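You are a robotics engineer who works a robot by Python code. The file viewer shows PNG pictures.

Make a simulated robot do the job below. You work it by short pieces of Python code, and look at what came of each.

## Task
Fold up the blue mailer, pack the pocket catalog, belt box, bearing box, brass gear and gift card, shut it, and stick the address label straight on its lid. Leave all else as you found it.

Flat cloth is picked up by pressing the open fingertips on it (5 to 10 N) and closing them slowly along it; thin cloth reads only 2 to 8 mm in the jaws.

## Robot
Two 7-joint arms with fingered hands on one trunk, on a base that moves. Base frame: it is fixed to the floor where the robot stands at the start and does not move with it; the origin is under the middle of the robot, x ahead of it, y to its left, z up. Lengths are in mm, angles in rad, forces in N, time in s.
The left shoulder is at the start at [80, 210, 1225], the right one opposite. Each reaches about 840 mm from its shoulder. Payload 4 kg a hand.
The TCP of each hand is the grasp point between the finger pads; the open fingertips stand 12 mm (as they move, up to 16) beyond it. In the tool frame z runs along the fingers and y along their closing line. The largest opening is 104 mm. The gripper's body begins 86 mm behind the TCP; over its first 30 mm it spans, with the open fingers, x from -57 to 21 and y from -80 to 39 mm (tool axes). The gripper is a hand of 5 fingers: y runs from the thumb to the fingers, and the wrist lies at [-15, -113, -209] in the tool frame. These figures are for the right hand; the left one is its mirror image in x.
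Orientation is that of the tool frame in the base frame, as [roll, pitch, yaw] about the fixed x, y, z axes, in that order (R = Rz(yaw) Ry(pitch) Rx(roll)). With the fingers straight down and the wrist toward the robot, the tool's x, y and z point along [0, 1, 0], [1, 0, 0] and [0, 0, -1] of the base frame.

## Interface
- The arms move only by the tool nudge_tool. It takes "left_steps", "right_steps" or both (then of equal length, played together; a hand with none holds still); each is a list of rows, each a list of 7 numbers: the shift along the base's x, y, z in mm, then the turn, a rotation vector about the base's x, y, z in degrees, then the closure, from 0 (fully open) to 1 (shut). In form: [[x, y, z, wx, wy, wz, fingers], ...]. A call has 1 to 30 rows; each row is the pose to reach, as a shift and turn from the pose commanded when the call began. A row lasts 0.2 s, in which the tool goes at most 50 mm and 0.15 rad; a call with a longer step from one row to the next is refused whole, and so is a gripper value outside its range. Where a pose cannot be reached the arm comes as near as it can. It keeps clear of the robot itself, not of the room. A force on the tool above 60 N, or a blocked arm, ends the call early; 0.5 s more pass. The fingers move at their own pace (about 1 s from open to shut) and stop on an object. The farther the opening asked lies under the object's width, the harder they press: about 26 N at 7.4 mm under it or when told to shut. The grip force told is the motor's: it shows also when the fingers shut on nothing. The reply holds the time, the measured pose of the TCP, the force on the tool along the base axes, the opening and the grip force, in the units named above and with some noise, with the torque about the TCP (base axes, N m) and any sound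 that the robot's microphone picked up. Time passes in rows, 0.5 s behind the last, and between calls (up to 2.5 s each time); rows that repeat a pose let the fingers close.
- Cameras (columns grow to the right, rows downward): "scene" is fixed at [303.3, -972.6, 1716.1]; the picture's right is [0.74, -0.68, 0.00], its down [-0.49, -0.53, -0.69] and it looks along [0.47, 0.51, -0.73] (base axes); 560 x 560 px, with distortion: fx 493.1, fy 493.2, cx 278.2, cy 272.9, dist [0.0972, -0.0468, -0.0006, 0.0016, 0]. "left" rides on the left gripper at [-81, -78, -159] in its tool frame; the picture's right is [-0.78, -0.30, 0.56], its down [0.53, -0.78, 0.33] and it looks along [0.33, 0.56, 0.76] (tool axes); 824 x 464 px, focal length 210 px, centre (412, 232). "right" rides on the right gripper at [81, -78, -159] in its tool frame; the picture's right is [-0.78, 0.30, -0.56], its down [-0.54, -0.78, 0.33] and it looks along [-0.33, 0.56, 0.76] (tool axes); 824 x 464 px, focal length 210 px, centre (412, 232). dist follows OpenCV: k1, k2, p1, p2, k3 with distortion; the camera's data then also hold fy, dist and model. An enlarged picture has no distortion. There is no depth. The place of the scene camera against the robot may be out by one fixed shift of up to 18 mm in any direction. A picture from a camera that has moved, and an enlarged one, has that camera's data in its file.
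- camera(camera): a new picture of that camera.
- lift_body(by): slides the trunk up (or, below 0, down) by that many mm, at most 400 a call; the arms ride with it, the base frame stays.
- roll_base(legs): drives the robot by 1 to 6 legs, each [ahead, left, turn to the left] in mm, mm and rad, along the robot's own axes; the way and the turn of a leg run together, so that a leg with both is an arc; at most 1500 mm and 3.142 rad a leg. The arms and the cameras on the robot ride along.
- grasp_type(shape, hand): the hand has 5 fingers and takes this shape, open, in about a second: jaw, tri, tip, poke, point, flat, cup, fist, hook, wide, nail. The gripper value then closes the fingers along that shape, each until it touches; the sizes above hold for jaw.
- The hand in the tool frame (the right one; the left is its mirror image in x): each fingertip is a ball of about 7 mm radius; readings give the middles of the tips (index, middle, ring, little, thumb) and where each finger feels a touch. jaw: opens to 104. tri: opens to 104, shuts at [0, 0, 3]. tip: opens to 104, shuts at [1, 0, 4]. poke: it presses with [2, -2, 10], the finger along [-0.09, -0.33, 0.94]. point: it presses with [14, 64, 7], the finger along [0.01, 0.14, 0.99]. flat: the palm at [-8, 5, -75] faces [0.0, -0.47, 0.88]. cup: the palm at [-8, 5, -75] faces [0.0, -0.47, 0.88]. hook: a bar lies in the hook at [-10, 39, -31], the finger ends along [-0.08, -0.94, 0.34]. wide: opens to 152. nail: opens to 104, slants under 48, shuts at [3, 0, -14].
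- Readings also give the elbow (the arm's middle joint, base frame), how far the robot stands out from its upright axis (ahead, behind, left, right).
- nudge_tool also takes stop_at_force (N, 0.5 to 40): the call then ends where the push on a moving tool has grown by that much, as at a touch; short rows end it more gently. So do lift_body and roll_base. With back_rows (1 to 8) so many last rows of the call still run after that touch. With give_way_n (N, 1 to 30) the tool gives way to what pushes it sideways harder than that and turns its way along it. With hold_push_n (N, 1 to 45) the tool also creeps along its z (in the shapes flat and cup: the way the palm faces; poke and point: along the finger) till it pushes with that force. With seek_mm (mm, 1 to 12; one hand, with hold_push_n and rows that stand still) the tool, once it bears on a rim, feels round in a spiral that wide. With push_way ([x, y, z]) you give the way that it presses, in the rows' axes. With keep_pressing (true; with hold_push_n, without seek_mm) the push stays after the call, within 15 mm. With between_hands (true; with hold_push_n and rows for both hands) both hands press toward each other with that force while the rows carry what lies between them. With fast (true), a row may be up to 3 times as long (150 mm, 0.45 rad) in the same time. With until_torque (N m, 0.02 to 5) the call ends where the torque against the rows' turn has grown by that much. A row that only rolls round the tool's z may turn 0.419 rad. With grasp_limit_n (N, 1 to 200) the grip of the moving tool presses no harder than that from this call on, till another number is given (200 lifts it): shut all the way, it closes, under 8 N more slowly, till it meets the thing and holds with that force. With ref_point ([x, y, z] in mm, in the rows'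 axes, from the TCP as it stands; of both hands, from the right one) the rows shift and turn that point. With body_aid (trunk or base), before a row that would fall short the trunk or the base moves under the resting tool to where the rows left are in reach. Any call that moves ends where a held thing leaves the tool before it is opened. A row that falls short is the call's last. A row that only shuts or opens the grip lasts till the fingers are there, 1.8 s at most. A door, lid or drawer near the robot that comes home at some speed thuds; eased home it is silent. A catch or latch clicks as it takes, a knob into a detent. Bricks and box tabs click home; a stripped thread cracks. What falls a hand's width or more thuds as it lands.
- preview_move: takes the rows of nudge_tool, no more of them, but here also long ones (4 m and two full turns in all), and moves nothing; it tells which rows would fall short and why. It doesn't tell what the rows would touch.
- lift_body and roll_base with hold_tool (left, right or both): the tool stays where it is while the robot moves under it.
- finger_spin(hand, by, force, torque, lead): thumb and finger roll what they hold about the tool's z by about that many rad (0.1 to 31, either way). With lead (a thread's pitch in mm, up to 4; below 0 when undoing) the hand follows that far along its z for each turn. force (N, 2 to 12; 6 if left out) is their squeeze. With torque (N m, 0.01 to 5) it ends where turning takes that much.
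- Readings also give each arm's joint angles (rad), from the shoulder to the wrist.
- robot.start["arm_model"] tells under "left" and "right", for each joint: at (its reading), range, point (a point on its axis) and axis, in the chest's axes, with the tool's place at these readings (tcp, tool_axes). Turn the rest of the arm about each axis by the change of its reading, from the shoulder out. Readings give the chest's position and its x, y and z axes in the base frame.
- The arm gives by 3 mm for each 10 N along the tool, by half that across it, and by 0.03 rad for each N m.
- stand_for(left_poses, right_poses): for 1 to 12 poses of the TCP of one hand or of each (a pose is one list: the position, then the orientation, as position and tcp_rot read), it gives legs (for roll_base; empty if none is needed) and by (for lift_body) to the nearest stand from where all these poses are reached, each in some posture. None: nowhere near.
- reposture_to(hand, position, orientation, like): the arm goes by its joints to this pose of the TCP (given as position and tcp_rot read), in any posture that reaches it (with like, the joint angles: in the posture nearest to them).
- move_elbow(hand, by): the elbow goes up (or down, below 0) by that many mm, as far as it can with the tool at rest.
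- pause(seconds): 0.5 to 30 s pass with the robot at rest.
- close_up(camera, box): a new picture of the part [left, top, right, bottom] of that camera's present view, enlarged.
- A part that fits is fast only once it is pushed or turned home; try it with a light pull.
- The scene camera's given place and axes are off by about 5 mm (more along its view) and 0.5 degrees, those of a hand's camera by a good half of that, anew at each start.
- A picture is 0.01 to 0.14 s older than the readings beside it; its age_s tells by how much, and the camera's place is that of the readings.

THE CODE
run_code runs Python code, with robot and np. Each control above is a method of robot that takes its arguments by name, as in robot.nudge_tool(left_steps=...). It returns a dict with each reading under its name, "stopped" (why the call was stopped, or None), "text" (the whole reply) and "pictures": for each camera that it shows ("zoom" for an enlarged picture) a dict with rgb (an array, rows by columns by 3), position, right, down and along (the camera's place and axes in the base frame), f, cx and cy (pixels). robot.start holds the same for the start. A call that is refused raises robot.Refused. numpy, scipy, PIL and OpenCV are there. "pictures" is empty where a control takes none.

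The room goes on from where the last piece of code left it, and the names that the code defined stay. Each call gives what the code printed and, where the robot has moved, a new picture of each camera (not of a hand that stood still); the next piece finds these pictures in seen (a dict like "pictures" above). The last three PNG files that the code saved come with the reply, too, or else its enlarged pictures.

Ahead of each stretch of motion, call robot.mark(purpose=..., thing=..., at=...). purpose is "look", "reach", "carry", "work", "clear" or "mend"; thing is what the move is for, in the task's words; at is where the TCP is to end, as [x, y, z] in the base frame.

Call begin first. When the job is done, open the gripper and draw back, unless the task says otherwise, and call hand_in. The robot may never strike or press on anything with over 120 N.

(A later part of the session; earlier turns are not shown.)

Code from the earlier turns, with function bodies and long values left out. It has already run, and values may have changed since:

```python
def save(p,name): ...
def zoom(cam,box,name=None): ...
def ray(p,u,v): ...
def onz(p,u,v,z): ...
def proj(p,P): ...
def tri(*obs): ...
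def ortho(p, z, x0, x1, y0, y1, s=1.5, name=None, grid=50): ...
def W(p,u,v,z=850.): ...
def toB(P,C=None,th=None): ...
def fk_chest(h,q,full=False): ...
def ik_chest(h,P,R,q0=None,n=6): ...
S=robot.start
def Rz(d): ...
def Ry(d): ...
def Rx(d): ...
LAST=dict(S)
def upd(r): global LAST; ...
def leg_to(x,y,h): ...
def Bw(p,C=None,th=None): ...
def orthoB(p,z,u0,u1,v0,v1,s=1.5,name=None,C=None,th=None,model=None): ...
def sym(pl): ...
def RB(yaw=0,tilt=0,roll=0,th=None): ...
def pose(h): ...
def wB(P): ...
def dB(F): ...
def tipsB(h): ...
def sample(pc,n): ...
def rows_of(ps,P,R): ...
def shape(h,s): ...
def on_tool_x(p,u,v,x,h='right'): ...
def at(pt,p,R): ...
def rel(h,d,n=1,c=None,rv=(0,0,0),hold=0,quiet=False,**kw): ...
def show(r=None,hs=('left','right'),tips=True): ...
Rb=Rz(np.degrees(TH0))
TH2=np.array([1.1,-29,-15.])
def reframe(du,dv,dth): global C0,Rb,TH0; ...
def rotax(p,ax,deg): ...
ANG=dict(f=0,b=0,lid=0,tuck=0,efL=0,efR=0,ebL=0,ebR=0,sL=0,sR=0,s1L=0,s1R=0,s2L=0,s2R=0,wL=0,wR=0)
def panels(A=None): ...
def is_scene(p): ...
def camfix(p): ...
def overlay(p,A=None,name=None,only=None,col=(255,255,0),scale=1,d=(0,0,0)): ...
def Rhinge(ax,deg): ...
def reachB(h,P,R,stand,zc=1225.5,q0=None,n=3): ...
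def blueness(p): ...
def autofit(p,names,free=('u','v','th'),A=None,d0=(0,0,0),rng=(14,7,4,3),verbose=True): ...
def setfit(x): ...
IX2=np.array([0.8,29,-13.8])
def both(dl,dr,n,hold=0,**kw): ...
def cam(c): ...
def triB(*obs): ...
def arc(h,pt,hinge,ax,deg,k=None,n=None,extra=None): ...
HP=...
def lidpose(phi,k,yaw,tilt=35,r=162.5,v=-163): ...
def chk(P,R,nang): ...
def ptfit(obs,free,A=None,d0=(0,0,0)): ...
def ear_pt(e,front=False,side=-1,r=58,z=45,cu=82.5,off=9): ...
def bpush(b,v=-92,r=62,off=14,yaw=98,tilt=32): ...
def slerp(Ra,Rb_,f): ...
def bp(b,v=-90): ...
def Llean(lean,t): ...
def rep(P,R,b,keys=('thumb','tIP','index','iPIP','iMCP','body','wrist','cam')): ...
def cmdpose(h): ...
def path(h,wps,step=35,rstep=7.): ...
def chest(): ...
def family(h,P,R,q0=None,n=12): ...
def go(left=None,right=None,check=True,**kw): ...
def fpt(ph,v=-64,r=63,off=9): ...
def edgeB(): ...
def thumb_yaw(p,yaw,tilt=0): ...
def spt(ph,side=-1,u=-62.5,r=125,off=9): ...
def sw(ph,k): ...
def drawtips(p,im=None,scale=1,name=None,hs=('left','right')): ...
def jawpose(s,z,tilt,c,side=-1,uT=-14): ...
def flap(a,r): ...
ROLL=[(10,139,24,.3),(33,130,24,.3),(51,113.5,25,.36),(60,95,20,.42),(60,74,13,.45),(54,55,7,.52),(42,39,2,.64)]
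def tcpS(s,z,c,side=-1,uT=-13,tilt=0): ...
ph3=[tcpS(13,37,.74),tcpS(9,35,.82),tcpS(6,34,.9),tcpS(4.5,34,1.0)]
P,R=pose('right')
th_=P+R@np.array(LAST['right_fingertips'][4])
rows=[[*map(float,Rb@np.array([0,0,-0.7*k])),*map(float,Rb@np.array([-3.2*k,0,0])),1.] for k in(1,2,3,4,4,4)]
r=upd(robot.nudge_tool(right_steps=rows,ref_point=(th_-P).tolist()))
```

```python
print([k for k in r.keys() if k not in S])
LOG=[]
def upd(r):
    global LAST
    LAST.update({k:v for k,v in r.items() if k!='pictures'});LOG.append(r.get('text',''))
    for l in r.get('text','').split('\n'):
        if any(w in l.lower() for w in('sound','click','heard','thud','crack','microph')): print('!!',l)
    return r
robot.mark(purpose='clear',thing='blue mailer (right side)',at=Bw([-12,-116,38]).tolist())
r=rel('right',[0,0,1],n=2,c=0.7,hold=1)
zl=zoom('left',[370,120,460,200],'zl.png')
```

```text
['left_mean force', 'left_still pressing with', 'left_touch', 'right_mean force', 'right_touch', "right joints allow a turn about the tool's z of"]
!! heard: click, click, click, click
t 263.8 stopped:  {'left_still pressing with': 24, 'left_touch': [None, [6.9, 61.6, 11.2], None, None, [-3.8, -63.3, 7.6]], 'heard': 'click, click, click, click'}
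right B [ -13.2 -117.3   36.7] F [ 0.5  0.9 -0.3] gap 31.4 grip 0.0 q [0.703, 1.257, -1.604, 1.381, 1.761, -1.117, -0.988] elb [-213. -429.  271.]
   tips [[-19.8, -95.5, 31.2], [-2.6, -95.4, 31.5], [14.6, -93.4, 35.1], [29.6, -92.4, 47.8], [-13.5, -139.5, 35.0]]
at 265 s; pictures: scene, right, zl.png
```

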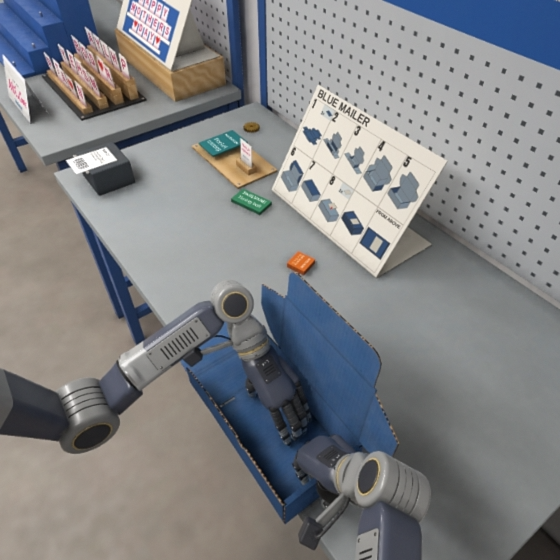

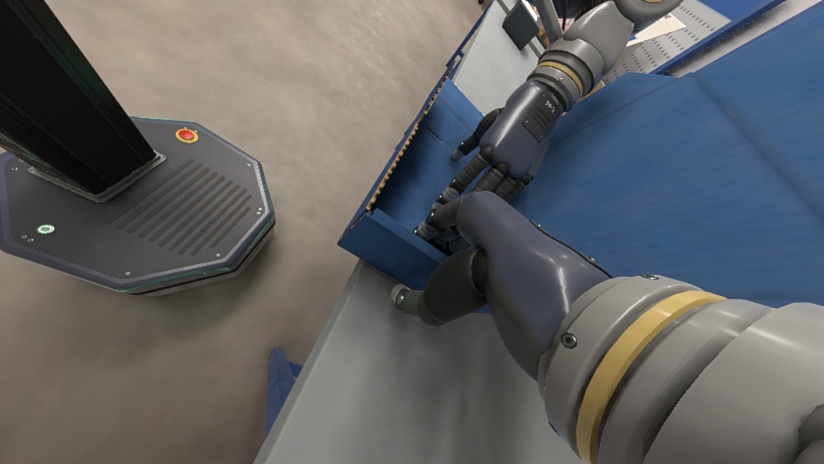

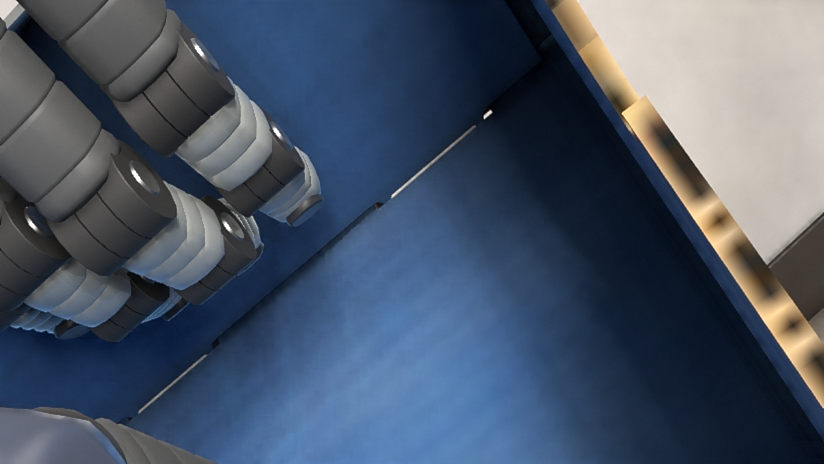

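```python
ANG.update(sR=90,s1R=90,s2R=90,efR=90,ebR=90,b=89)
RR=RB(55,0.5);REL=RB(0,0,-55)
MX=np.array([-1,1,1]);IXL=IX2*MX;THL=TH2*MX
Lw=[(Bw([2,45,60]),None,0.),(Bw([-4,60,112]),None,0.),(Bw([20,200,125]),slerp(pose('left')[1],REL,.45),0.),(Bw([55,250,80]),REL,0.)]
Rw=[(Bw([-13,-117,103]),None,.6),(Bw([-5,-55,103]),RR,0.05),(Bw([-3,-47,60]),RR,0.),(Bw([-3,-47,21]),RR,0.)]
robot.mark(purpose='reach',thing='blue mailer (base and back left ear)',at=Bw([-3,-47,12]).tolist())
r=go(Lw,Rw,step=30)
robot.mark(purpose='work',thing='blue mailer (hold its base down)',at=Bw([-3,-47,12]).tolist())
r=rel('right',[0,0,-7],n=2,hold=3,hold_push_n=24,push_way=[0,0,-1],keep_pressing=True)
r=shape('left','nail')
zs=zoom('scene',[150,250,460,560])
x0=autofit(zs,['lid','tuck','wR','wL','sL','s2L','front','ebL','efL','sR'],free=('u','v','th','b','lid','wL'),rng=(8,5,3))
overlay(zs,dict(b=x0[3],lid=x0[4],wL=x0[5]),name='o1.png',scale=1.6,d=x0[:3]);
```

```text
t 271.0 stopped:  {}
left B [ 52.3 251.4  73.1] F [0.3 0.1 0.5] gap 103.9 grip 0.0 q [0.456, 0.597, 0.202, 1.173, 0.984, -1.59, -0.19] elb [-291.  251.  103.]
   tips [[111.2, 246.0, 76.5], [111.2, 254.3, 62.3], [112.4, 267.1, 50.4], [109.6, 291.0, 48.4], [-7.7, 249.5, 71.9]]
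right B [ -3.3 -49.1  20.3] F [ 0.7 -0.1  0.5] gap 97.3 grip 0.1 q [0.621, 1.293, -1.782, 1.578, 1.218, -0.719, 0.106] elb [-193. -413.  284.]
   tips [[23.0, -1.4, 16.9], [39.5, -6.5, 17.2], [52.9, -16.6, 19.3], [64.6, -27.2, 39.5], [-37.2, -97.3, 17.9]]
t 272.9 stopped:  {'left_mean force': [-0.09, 0.21, 0.11], 'right_mean force': [-3.24, -2.04, 22.15], 'right_still pressing with': 24, 'right_touch': [None, [-7.7, 59.2, 10.4], None, None, [-0.3, -60.1, 7.1]]}
right B [ -0.6 -46.2  11.1] F [-3.6 -2.5 24.5] gap 101.5 grip 0.1 q [0.63, 1.251, -1.796, 1.562, 1.173, -0.675, 0.099] elb [-198. -414.  275.]
   tips [[26.1, 2.5, 9.3], [41.6, -6.6, 8.9], [55.8, -13.8, 12.1], [66.9, -24.9, 32.4], [-34.7, -95.4, 7.5]]
{'u': np.float64(4.55), 'v': np.float64(2.81), 'th': np.float64(-1.56), 'b': np.float64(89.46), 'lid': np.float64(-3.02), 'wL': np.float64(-1.66)} n 290 rms 0.47 bias -0.26
at 275 s; pictures: scene, right, left, o1.png
```

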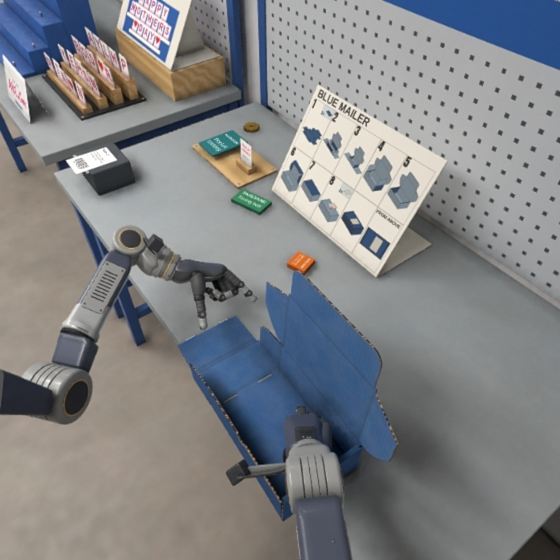

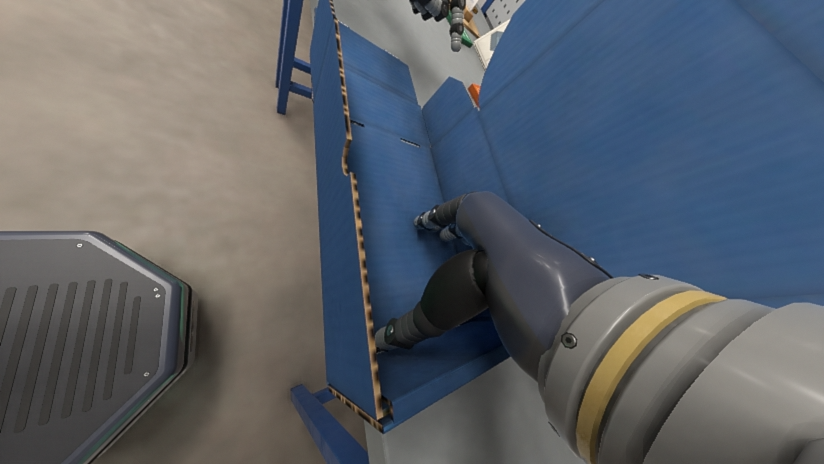

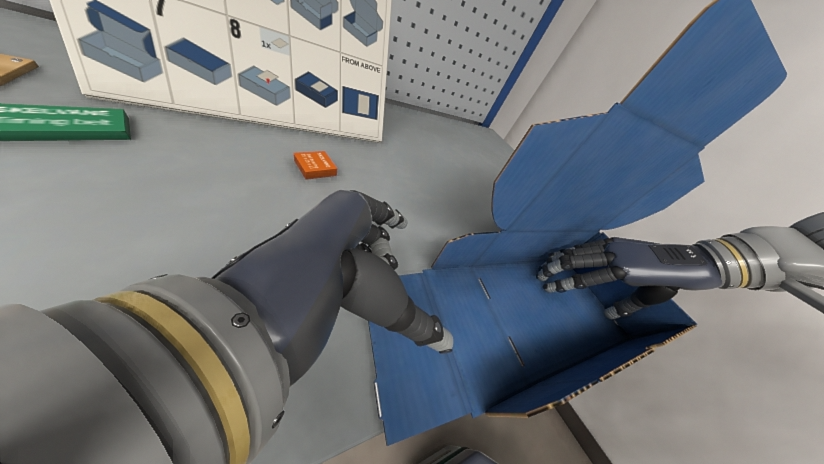

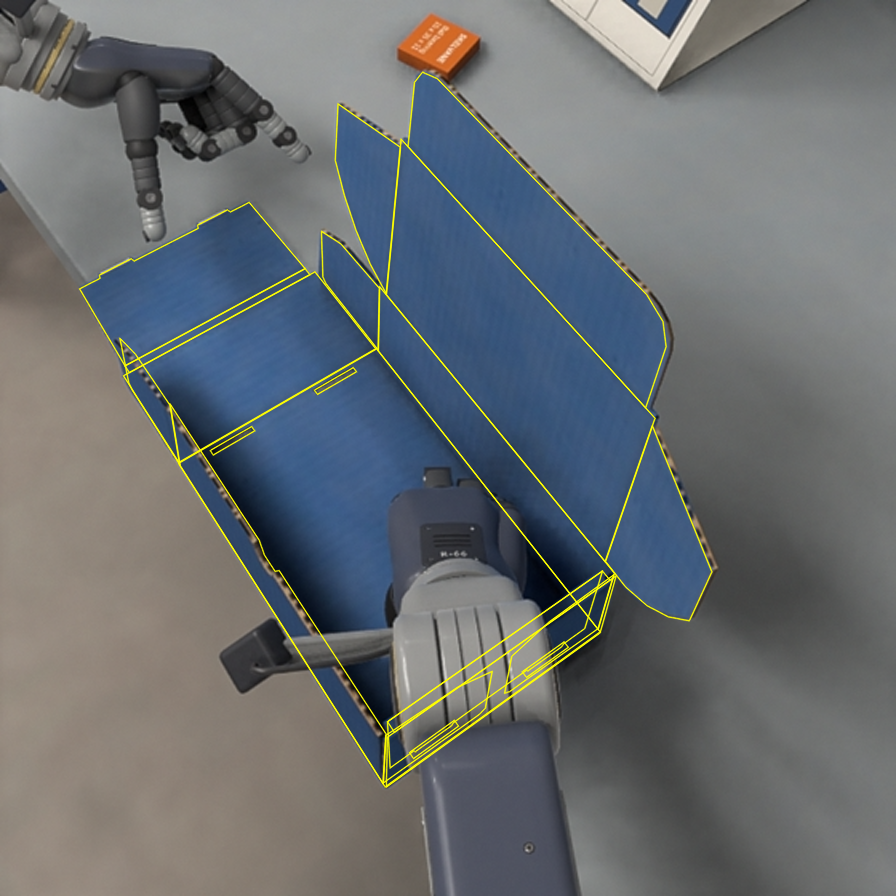

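```python
setfit(x0[:3]);ANG.update(b=89.5,lid=-3,wL=-1.7);print(edgeB())
w=[(at(IXL,[101,222,52],REL),REL,.58),(at(IXL,[101,214,46],REL),REL,.58,8),(at(IXL,[97,178,42],REL),REL,.58,22)]
earw=[(at(IXL,ear_pt(e,side=1,cu=79,z=42),REL),REL,None,15) for e in(5,20,35,50,65,80,92,103,113)]
robot.mark(purpose='reach',thing='blue mailer (back left ear)',at=w[-1][0].tolist())
r=go(left=w,step=25);print(LAST['left_fingertips'])
robot.mark(purpose='work',thing='blue mailer (fold the back left ear in)',at=earw[-1][0].tolist())
r=go(left=earw,hold=1)
```

```text
[[ -54.5  111.9    0. ]
 [ -52.7   46.2    0. ]
 [ -43.9 -120.     0. ]
 [ -40.9 -211.7    0. ]]
t 277.5 stopped:  {'left_touch': [None, [6.0, 12.0, -24.9], None, None, None], 'right_still pressing with': 24, 'right_touch': [None, [-8.1, 65.0, 10.1], None, None, [1.3, -66.1, 7.5]]}
left B [ 66.4 165.8  36.1] F [-0.6  1.2  0. ] gap 43.5 grip 0.0 q [0.269, 0.501, 0.166, 1.185, 0.97, -1.353, -0.155] elb [-315.  206.   95.]
   tips [[94.4, 177.3, 45.5], [60.1, 208.4, 55.7], [57.2, 224.8, 47.4], [55.2, 237.1, 43.3], [37.6, 176.5, 45.2]]
[[-1.6, 28.3, -14.1], [8.5, -5.0, -46.3], [24.8, -7.3, -55.0], [35.3, -8.9, -62.8], [-0.7, -28.5, -14.7]]
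t 281.5 stopped:  {'left_touch': [[-3.8, 47.3, -13.5], None, None, None, None], 'right_still pressing with': 24, 'right_touch': [None, [-8.2, 61.0, 10.8], None, None, [2.9, -65.9, 7.2]]}
left B [-5.4 93.5 30.8] F [-0.6  0.7 -1.4] gap 43.6 grip 0.0 q [0.157, 0.195, 0.122, 1.553, 0.974, -1.274, -0.023] elb [-398.  178.   68.]
   tips [[23.4, 105.1, 39.6], [-11.3, 136.2, 50.3], [-14.0, 152.6, 41.9], [-15.9, 165.0, 37.8], [-35.7, 104.5, 40.1]]
at 282 s; pictures: scene, right, left
```

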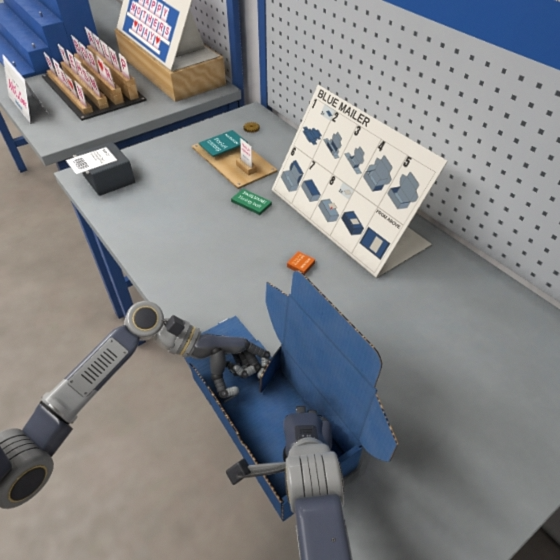

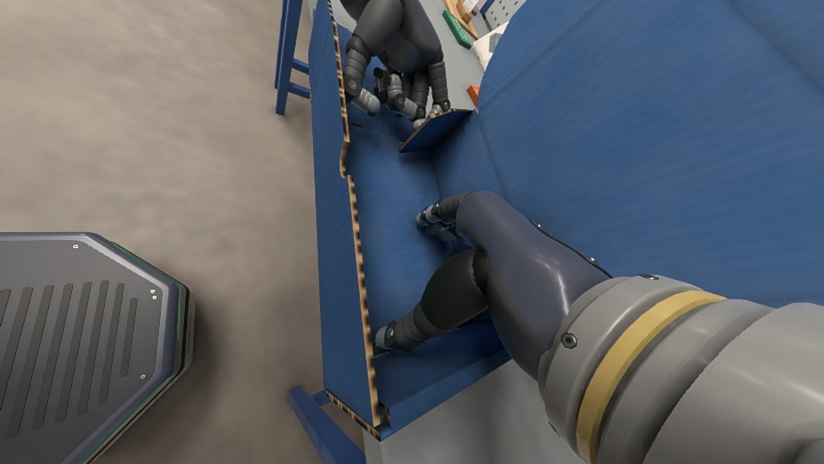

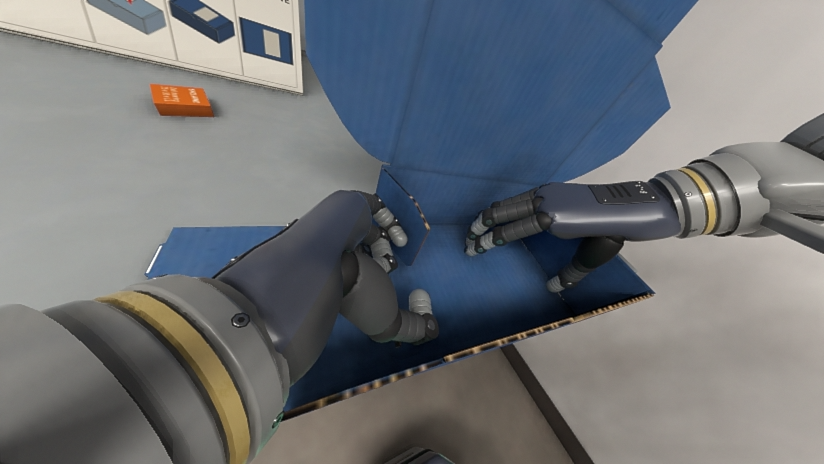

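```python
RGL=RB(-55,35);Rm=slerp(REL,RGL,.55)
w=[(at(IXL,[26,165,44],REL),REL,None,25),(at(IXL,[15,215,62],REL),REL,None),(at(THL,[-75,240,62],Rm),Rm,None),(at(THL,[-103,222,52],RGL),RGL,None),(at(THL,[-99,176,48],RGL),RGL,None,25)]
for p_,R_,*_ in w: print({k:wB(p_+R_@(np.array(v)*MX)).round(0).tolist() for k,v in HP.items() if k in('thumb','tIP','index','mDIP','wrist','cam')})
earw=[(at(THL,ear_pt(e,front=True,side=1,cu=78.5,z=48,r=56),RGL),RGL,None,15) for e in(5,20,35)]
robot.mark(purpose='reach',thing='blue mailer (front left ear)',at=w[-1][0].tolist())
r=go(left=w,step=32,quiet=True)
robot.mark(purpose='work',thing='blue mailer (fold the front left ear in)',at=at(THL,ear_pt(116,front=True,side=1,cu=78.5,z=50,r=56),RGL).tolist())
r=go(left=earw)
```

```text
{'thumb': [-32.0, 164.0, 45.0], 'index': [26.0, 165.0, 44.0], 'mDIP': [8.0, 189.0, 48.0], 'tIP': [-55.0, 172.0, 49.0], 'wrist': [-121.0, 330.0, 143.0], 'cam': [-83.0, 235.0, 193.0]}
{'thumb': [-43.0, 214.0, 63.0], 'index': [15.0, 215.0, 62.0], 'mDIP': [-3.0, 239.0, 66.0], 'tIP': [-66.0, 222.0, 67.0], 'wrist': [-132.0, 380.0, 161.0], 'cam': [-94.0, 285.0, 211.0]}
{'thumb': [-75.0, 240.0, 62.0], 'index': [-27.0, 219.0, 86.0], 'mDIP': [-38.0, 246.0, 91.0], 'tIP': [-95.0, 255.0, 58.0], 'wrist': [-162.0, 402.0, 168.0], 'cam': [-179.0, 291.0, 189.0]}
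{'thumb': [-103.0, 222.0, 52.0], 'index': [-75.0, 183.0, 84.0], 'mDIP': [-82.0, 211.0, 93.0], 'tIP': [-116.0, 242.0, 46.0], 'wrist': [-193.0, 379.0, 163.0], 'cam': [-239.0, 277.0, 142.0]}
{'thumb': [-99.0, 176.0, 48.0], 'index': [-71.0, 137.0, 80.0], 'mDIP': [-78.0, 165.0, 89.0], 'tIP': [-112.0, 196.0, 42.0], 'wrist': [-189.0, 333.0, 159.0], 'cam': [-235.0, 231.0, 138.0]}
t 288.9 stopped:  {'left_touch': [None, None, None, None, [1.4, -24.6, -6.9]], 'right_still pressing with': 24, 'right_touch': [None, [-8.3, 62.4, 10.9], None, None, [4.1, -65.1, 6.5]]}
left B [-34.  141.6  52.4] F [-1.2 -0.5  0.3] gap 43.5 grip 0.1 q [0.337, 0.225, 0.122, 1.59, 1.215, -1.555, -1.307] elb [-393.  188.   66.]
   tips [[-25.9, 127.1, 80.2], [-42.6, 170.7, 88.5], [-34.9, 186.7, 93.2], [-29.6, 197.4, 98.6], [-53.7, 168.3, 47.4]]
at 289 s; pictures: scene, left
```

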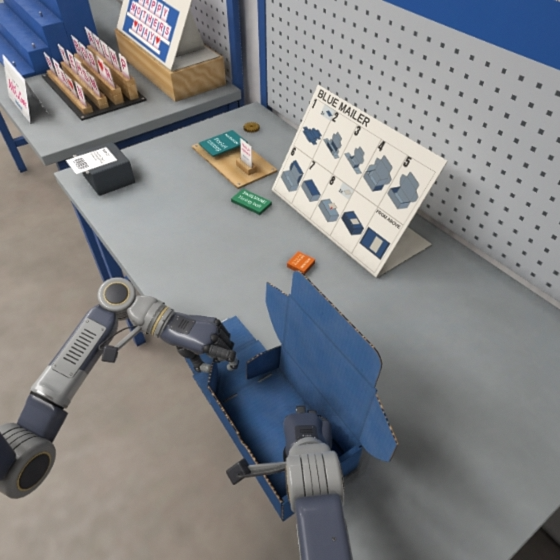

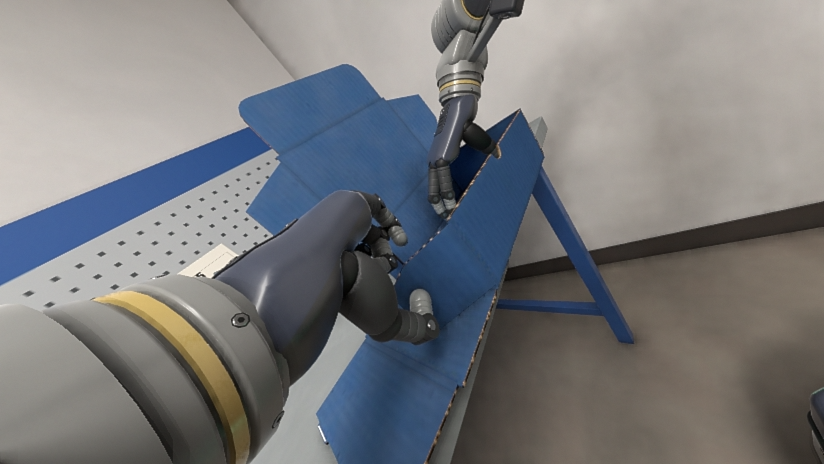

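```python
earw=[(at(THL,ear_pt(e,front=True,side=1,cu=78.5,z=z,r=56),RGL),RGL,None,15) for e,z in((50,50),(65,52),(80,53),(94,53),(106,53),(117,53))]
r=go(left=earw,hold=1,quiet=True)
RSL=RB(-35,29)
w=[(at(THL,[-25,140,56],RGL),RGL,None,22),(at(THL,[-40,185,62],RGL),RGL,None),(at(THL,[-102,196,35],RSL),RSL,None),(at(THL,[-100,190,-12],RSL),RSL,None),(at(THL,[-68,188,-12],RSL),RSL,None,14)]
robot.mark(purpose='reach',thing='blue mailer (left side flap)',at=w[-1][0].tolist())
r=go(left=w,step=30)
zs=zoom('scene',[150,250,460,560])
x0=autofit(zs,['lid','tuck','wR','wL','sL','s2L','front','sR'],free=('u','v','th','b','lid'),rng=(8,5,3))
overlay(zs,dict(b=x0[3],lid=x0[4],efL=82,ebL=82),name='o1.png',scale=1.6,d=x0[:3]);
```

```text
t 297.7 stopped:  {'right_still pressing with': 24, 'right_touch': [None, [-7.7, 62.6, 10.3], None, None, [3.9, -65.6, 7.0]]}
left B [-41.3 170.9 -12.1] F [ 0.6  0.5 -0.4] gap 43.5 grip 0.0 q [0.319, -0.014, 0.115, 1.689, 1.068, -1.182, -1.264] elb [-460.  160.   63.]
   tips [[-26.5, 158.3, 13.9], [-56.5, 192.8, 26.8], [-54.4, 210.1, 32.5], [-52.6, 221.6, 38.5], [-69.3, 189.3, -13.7]]
{'u': np.float64(-0.03), 'v': np.float64(-0.12), 'th': np.float64(-0.05), 'b': np.float64(89.41), 'lid': np.float64(-2.96)} n 249 rms 0.38 bias -0.33
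at 299 s; pictures: scene, left, o1.png
```

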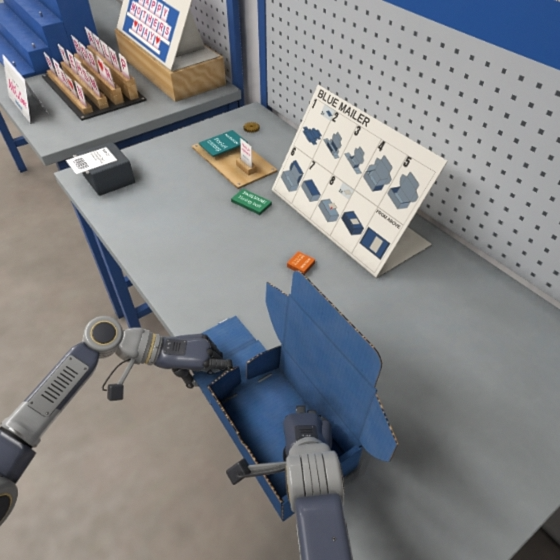

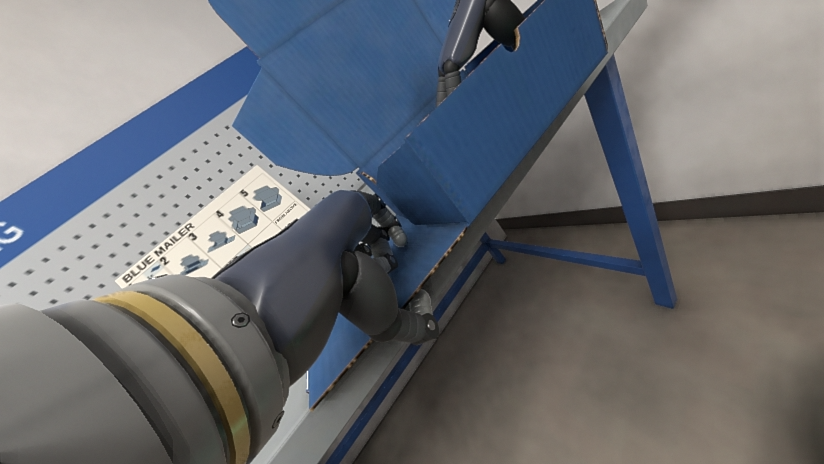

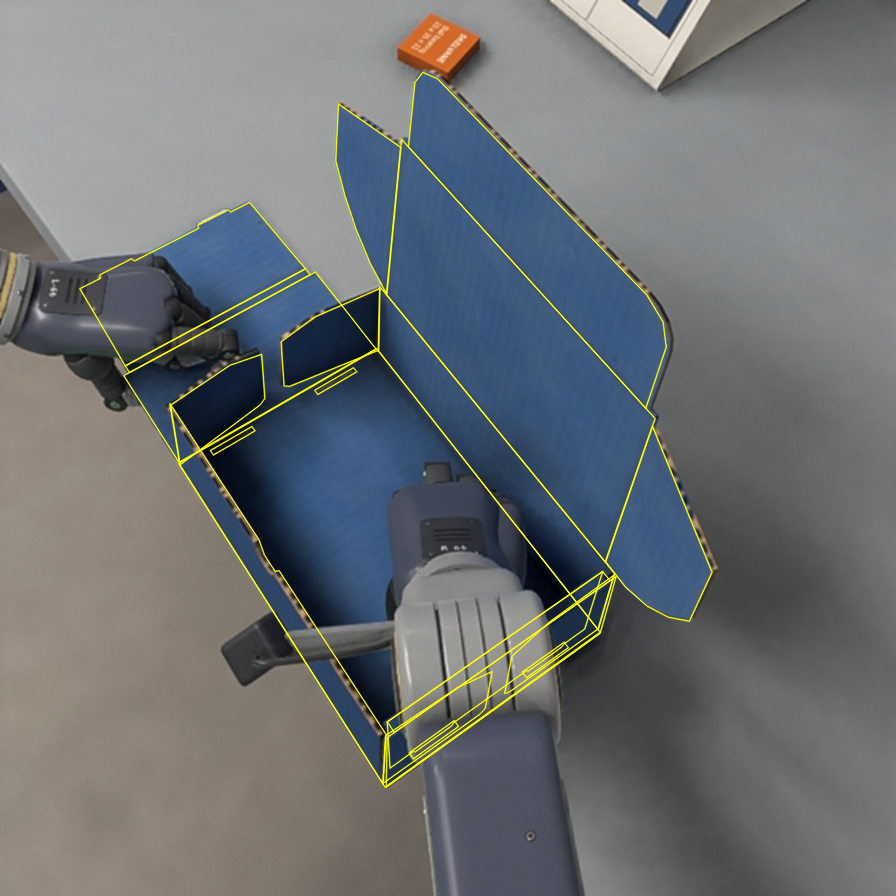

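```python
ANG.update(efL=81,ebL=80)
def swl(ph,k,u=-63.5,r=125):
    R=Rhinge((1,0,0),k)@RSL;return (at(THL,spt(ph,1,u,r),R),R,None)
lw=[swl(6,0,-67.5,67),swl(14,3,-66,72),swl(20,8,-64,100)]+[swl(ph,ph*0.55) for ph in(27,38,50,62,74,85,94)]
robot.mark(purpose='work',thing='blue mailer (fold the left side up)',at=lw[-1][0].tolist())
r=go(left=lw,step=20,hold=1)
```

```text
t 302.8 stopped:  {'left_touch': [None, None, [30.0, -6.4, -35.6], None, [-3.5, -26.4, -17.1]], 'right_still pressing with': 24, 'right_touch': [None, [-8.1, 61.9, 11.0], None, None, [4.3, -64.6, 7.0]]}
left B [-34.3 111.5 112.7] F [-0.3  5.7 -2.3] gap 43.9 grip 0.1 q [-0.101, 0.271, -0.3, 2.079, -0.199, -1.534, -0.744] elb [-378.  169.   71.]
   tips [[-19.6, 83.3, 118.8], [-49.4, 94.5, 154.0], [-47.2, 100.7, 171.1], [-45.5, 103.1, 183.9], [-61.9, 126.4, 125.6]]
at 303 s; pictures: scene, left
```

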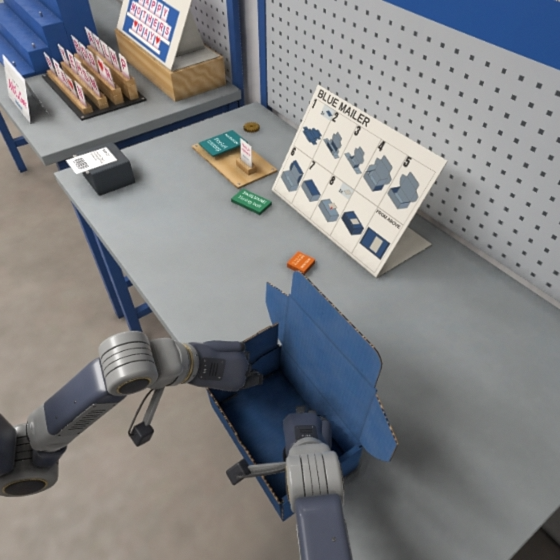

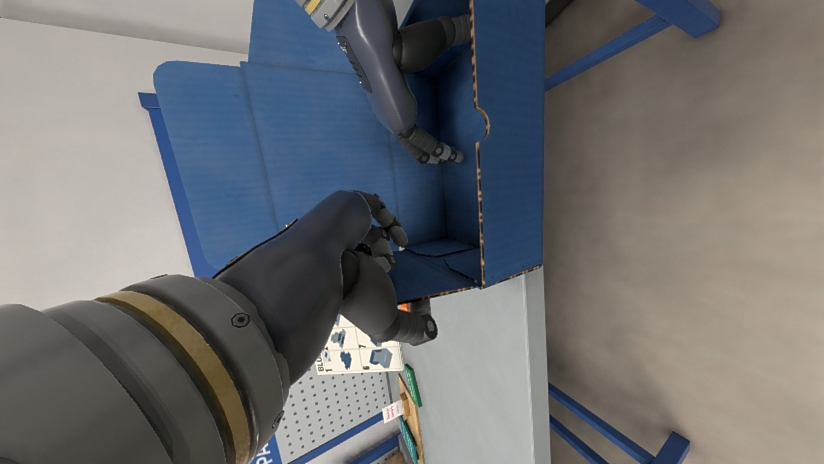

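```python
P_,R_,_=swl(56,32)
Lw=[swl(ph,ph*0.55) for ph in(83,70,58)]+[(P_+Rb@np.array([-30,2,-2]),R_,None),(P_+Rb@np.array([-75,15,0]),R_,None),(Bw([-110,285,102]),RB(-68,23),None),(Bw([-50,308,92]),RB(-88,23),None),(Bw([-14,305,88]),RB(-90,23),None)]
robot.mark(purpose='reach',thing='blue mailer (left side flap)',at=Bw([-14,290,85]).tolist())
r=go(left=Lw,step=30)
r=shape('left','jaw');show(r)
zs=zoom('scene',[150,250,460,560])
x0=autofit(zs,['lid','tuck','wR','wL','s2L','front','sR'],free=('u','v','th','sL'),A=dict(sL=56),rng=(8,5,3))
overlay(zs,dict(sL=x0[3],efL=86,ebL=86),name='o1.png',scale=1.6,d=x0[:3]);
```

```text
t 308.7 stopped:  {'right_still pressing with': 24, 'right_touch': [None, [-8.0, 62.1, 10.7], None, None, [4.1, -64.5, 6.3]]}
left B [-15.5 304.1  89.3] F [-0.3 -0.8  0.5] gap 43.3 grip 0.1 q [0.791, 1.087, -0.686, 0.639, 1.614, -1.977, -1.773] elb [-274.  369.  212.]
   tips [[-17.3, 282.3, 113.2], [-6.0, 325.0, 130.5], [9.4, 332.5, 136.9], [19.9, 337.1, 143.4], [-17.5, 337.6, 91.3]]
t 310.0 stopped:  {'right_still pressing with': 24, 'right_touch': [None, [-7.8, 62.0, 11.0], None, None, [3.7, -65.2, 6.8]]}
left B [-15.6 303.9  89.2] F [-0.7  0.6 -0.1] gap 92.3 grip 0.0 q [0.791, 1.086, -0.686, 0.639, 1.613, -1.977, -1.773] elb [-274.  369.  212.]
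   tips [[-20.8, 250.8, 107.8], [-5.1, 255.4, 105.6], [11.2, 254.6, 108.8], [28.6, 264.9, 122.1], [-16.6, 356.7, 64.2]]
right B [ -3.7 -49.7  11.7] F [ 0.6 -0.3 23.5] gap 91.6 grip 0.0 q [0.625, 1.257, -1.791, 1.56, 1.182, -0.684, 0.093] elb [-188. -421.  272.]
   tips [[23.2, 2.1, 10.0], [37.4, -5.9, 8.7], [51.5, -15.4, 12.4], [63.0, -25.9, 32.7], [-36.7, -99.7, 9.1]]
{'u': np.float64(0.0), 'v': np.float64(-0.58), 'th': np.float64(0.07), 'sL': np.float64(58.47)} n 240 rms 0.44 bias -0.37
at 311 s; pictures: scene, left, o1.png
```

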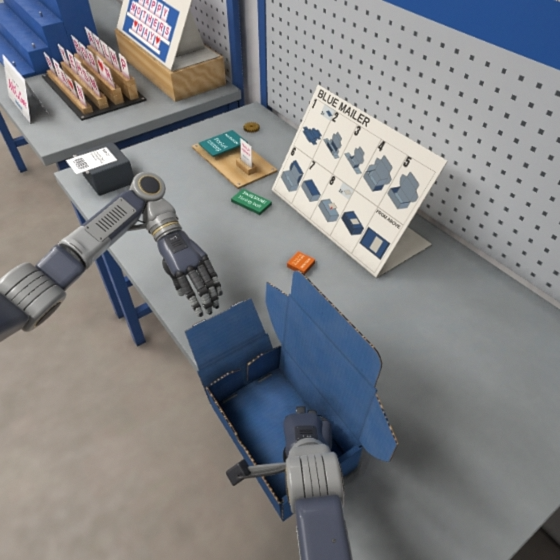

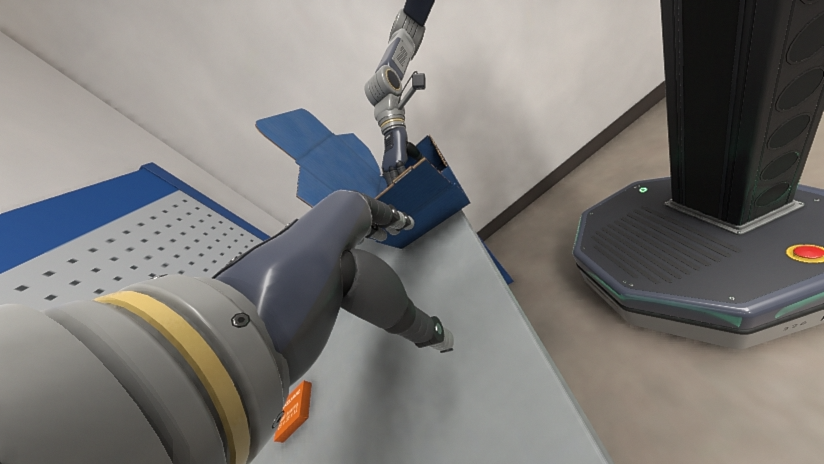

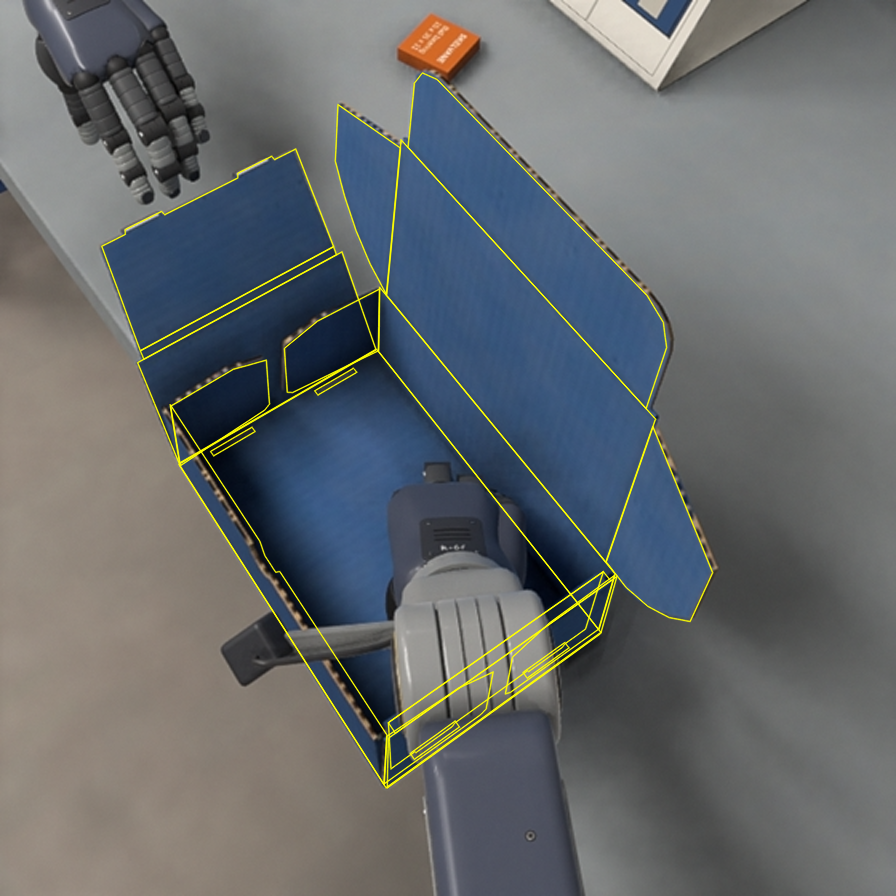

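```python
ANG.update(f=87.5)
ph1=[jawpose(-115,92,24,.3,1)]+[jawpose(*flap(a,r_),24,.3,1) for a,r_ in((50,120),(60,124),(70,128),(80,131),(89,134))]
ph2=[jawpose(*a,1) for a in ROLL]
robot.mark(purpose='work',thing='blue mailer (roll the left side over)',at=jawpose(15,33,0,.92,1)[0].tolist())
r=go(left=[(*p,20) for p in ph1]+[(*p,14) for p in ph2],rstep=4)
zr=zoom('right',[330,40,520,200],'zr.png')
```

```text
t 316.5 stopped:  {'left_touch': [[-5.7, 16.8, 5.7], None, None, None, [-0.3, -15.3, 2.5]], 'right_still pressing with': 24, 'right_touch': [None, [-8.2, 61.2, 11.6], None, None, [3.3, -64.7, 6.8]]}
left B [-12.6 108.1  45. ] F [-0.2 10.2  7.9] gap 35.5 grip 13.1 q [0.586, 0.857, -0.908, 1.276, 1.309, -1.613, -1.211] elb [-270.  313.  158.]
   tips [[-18.8, 87.1, 42.5], [-1.2, 85.0, 42.9], [14.5, 83.4, 45.6], [29.7, 82.1, 57.9], [-12.8, 127.8, 43.3]]
at 317 s; pictures: scene, left, zr.png
```

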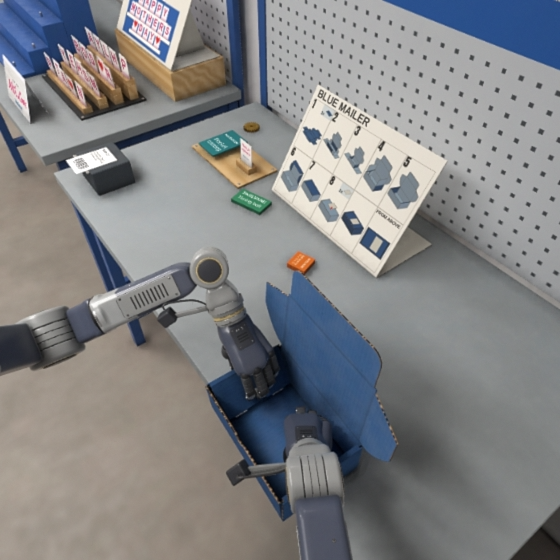

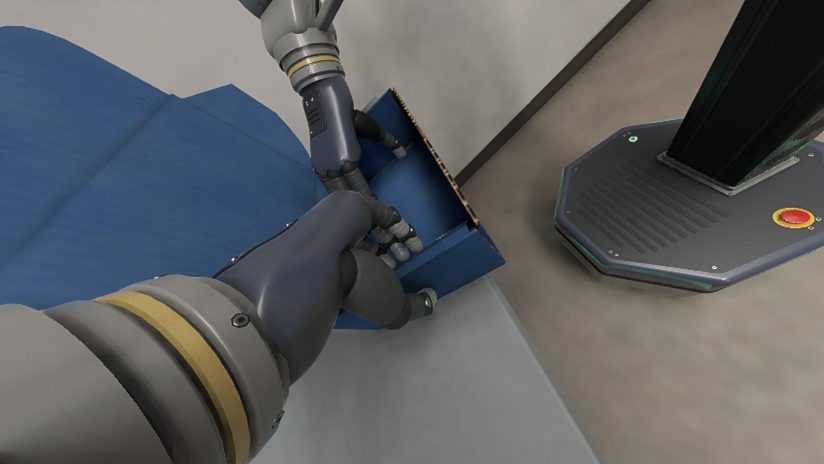

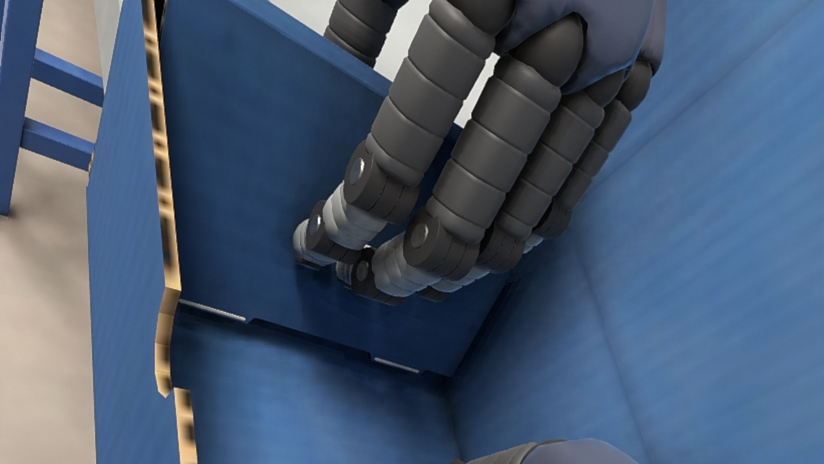

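```python
ph3=[tcpS(11,41,.76,1,tilt=2),tcpS(8,40,.86,1,tilt=3),tcpS(5.5,40,1.0,1,tilt=4),tcpS(4.5,41.5,1.0,1,tilt=9),tcpS(4,42.5,1.0,1,tilt=14)]
r=go(left=[(*p,3.5) for p in ph3],rstep=2.5,hold=2)
zr=zoom('right',[330,80,490,200],'zr.png')
```

```text
t 321.7 stopped:  {'left_mean force': [2.13, 1.88, 0.03], 'left_touch': [[-6.0, 11.6, 2.9], [10.5, 13.5, 3.3], [26.8, 13.1, -0.1], [42.2, 11.9, -11.8], [-0.3, -9.1, 2.0]], 'right_mean force': [-2.19, -2.42, 24.88], 'right_still pressing with': 24, 'right_touch': [None, [-8.6, 62.0, 10.8], None, None, [4.6, -64.2, 7.4]]}
left B [-13.5 116.6  38.9] F [ 3.   3.  -0.3] gap 22.0 grip 26.3 q [0.644, 0.806, -0.85, 1.178, 1.466, -1.618, -1.375] elb [-287.  314.  149.]
   tips [[-19.8, 98.8, 39.5], [-1.9, 98.2, 40.0], [13.9, 98.8, 42.3], [28.3, 102.2, 54.6], [-13.6, 127.6, 35.5]]
at 323 s; pictures: scene, left, zr.png
```

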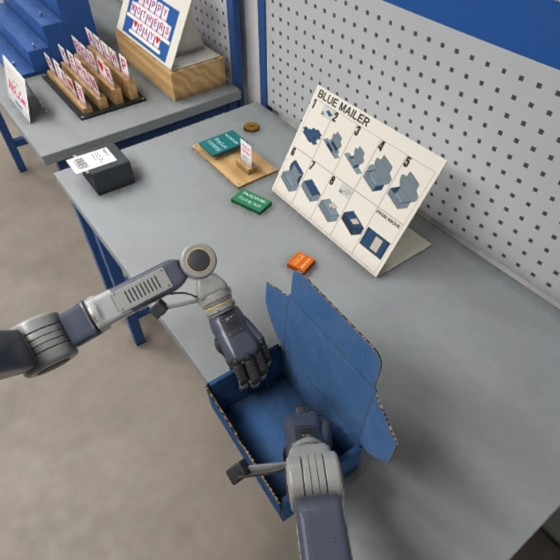

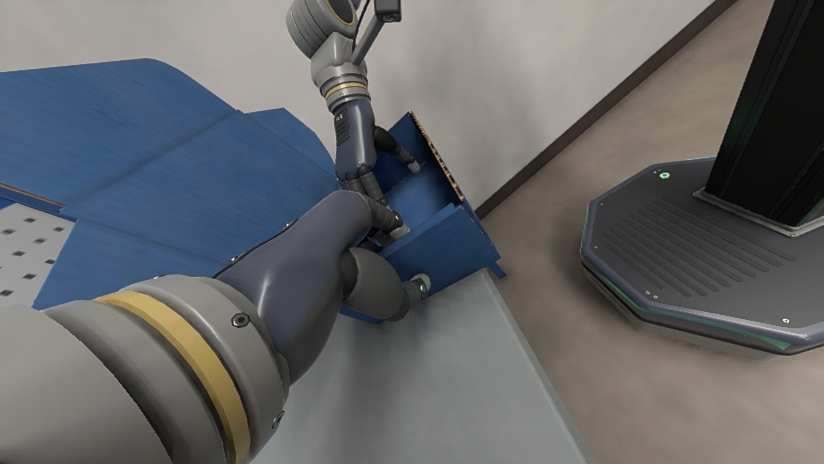

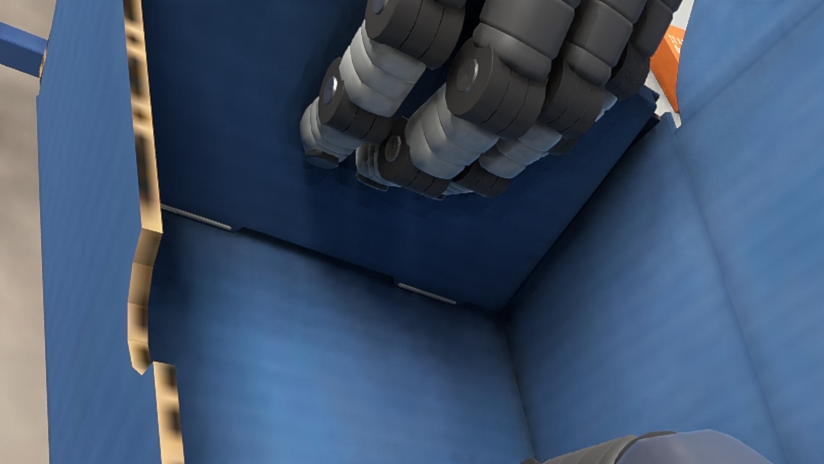

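```python
P,R=pose('left');th_=P+R@np.array(LAST['left_fingertips'][4])
rows=[[*map(float,Rb@np.array([0,0.5*k,0.6*k])),*map(float,Rb@np.array([-2.*k,0,0])),1.] for k in(1,2,3,4,4,4)]
r=upd(robot.nudge_tool(left_steps=rows,ref_point=(th_-P).tolist()));show(r)
zr=zoom('right',[330,80,490,200],'zr.png')
```

```text
t 326.0 stopped:  {'left_mean force': [1.43, 2.79, -1.3], 'left_touch': [[-6.5, 5.8, 1.1], [11.6, 5.2, -0.1], [26.7, 6.3, -4.0], [42.0, 11.3, -13.9], [0.1, -6.6, 2.5]], 'right_mean force': [-1.12, -2.78, 24.98], 'right_still pressing with': 24, 'right_touch': [None, [-8.3, 62.7, 11.0], None, None, [4.4, -64.8, 6.2]]}
left B [-14.1 119.9  40.1] F [ 1.6  3.6 -1.4] gap 12.3 grip 25.6 q [0.649, 0.785, -0.796, 1.101, 1.555, -1.646, -1.466] elb [-292.  312.  140.]
   tips [[-20.2, 110.4, 41.4], [-3.3, 109.7, 42.5], [13.6, 108.4, 46.5], [28.0, 109.5, 56.3], [-14.1, 127.9, 34.2]]
right B [ -3.7 -49.6  11.7] F [-1.2 -2.7 25.4] gap 91.8 grip 0.0 q [0.625, 1.255, -1.792, 1.56, 1.182, -0.682, 0.089] elb [-192. -422.  277.]
   tips [[23.2, 2.2, 9.9], [37.8, -6.5, 8.9], [51.5, -15.3, 12.3], [63.0, -25.8, 32.6], [-36.8, -99.6, 9.2]]
at 327 s; pictures: scene, left, zr.png
```

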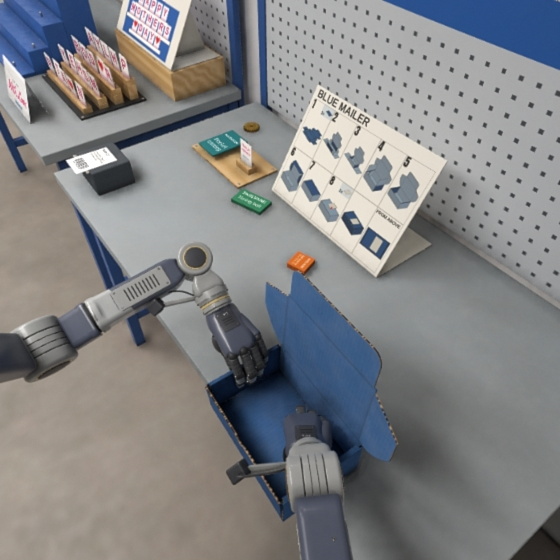

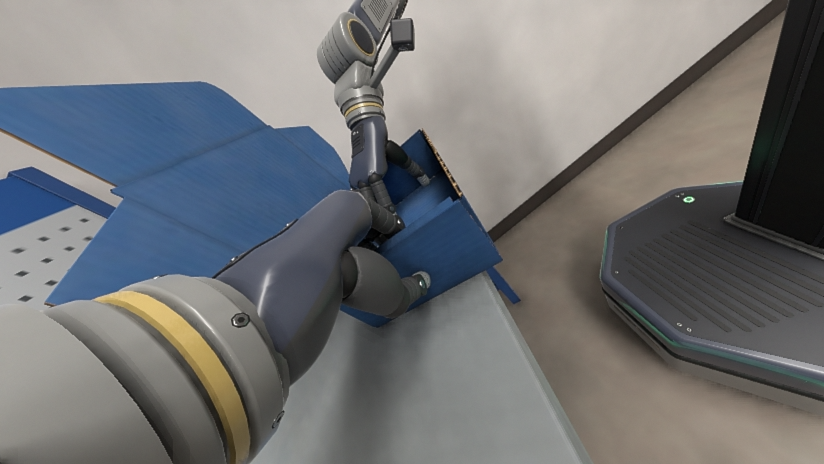

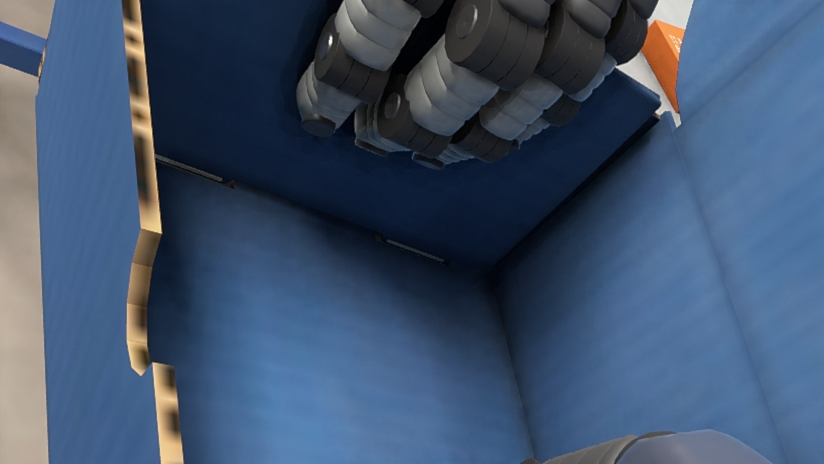

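```python
P,R=pose('left');th_=P+R@np.array(LAST['left_fingertips'][4])
rows=[[*map(float,Rb@np.array([0,-0.5*k,-0.45*k])),*map(float,Rb@np.array([3.5*k,0,0])),1.] for k in(1,2,3,4,5,6,6)]
r=upd(robot.nudge_tool(left_steps=rows,ref_point=(th_-P).tolist()));show(r,['left'])
zr=zoom('right',[330,80,490,200],'zr.png')
```

```text
!! heard: click, click
t 330.6 stopped:  {'left_touch': [[-6.8, 3.7, 2.3], [11.2, 3.2, 0.6], [27.2, 3.5, -1.2], None, [0.1, -5.7, 1.9]], 'right_still pressing with': 24, 'right_touch': [None, [-8.6, 61.9, 11.4], None, None, [4.2, -64.7, 5.9]], 'heard': 'click, click'}
left B [-13.7 116.5  40.3] F [-0.5  7.4  2.7] gap 10.7 grip 26.4 q [0.602, 0.857, -0.915, 1.269, 1.302, -1.62, -1.223] elb [-271.  318.  155.]
   tips [[-19.9, 108.4, 37.6], [-2.8, 108.2, 40.1], [13.2, 108.1, 42.9], [29.4, 104.9, 52.4], [-14.5, 127.2, 38.1]]
at 331 s; pictures: scene, left, zr.png
```

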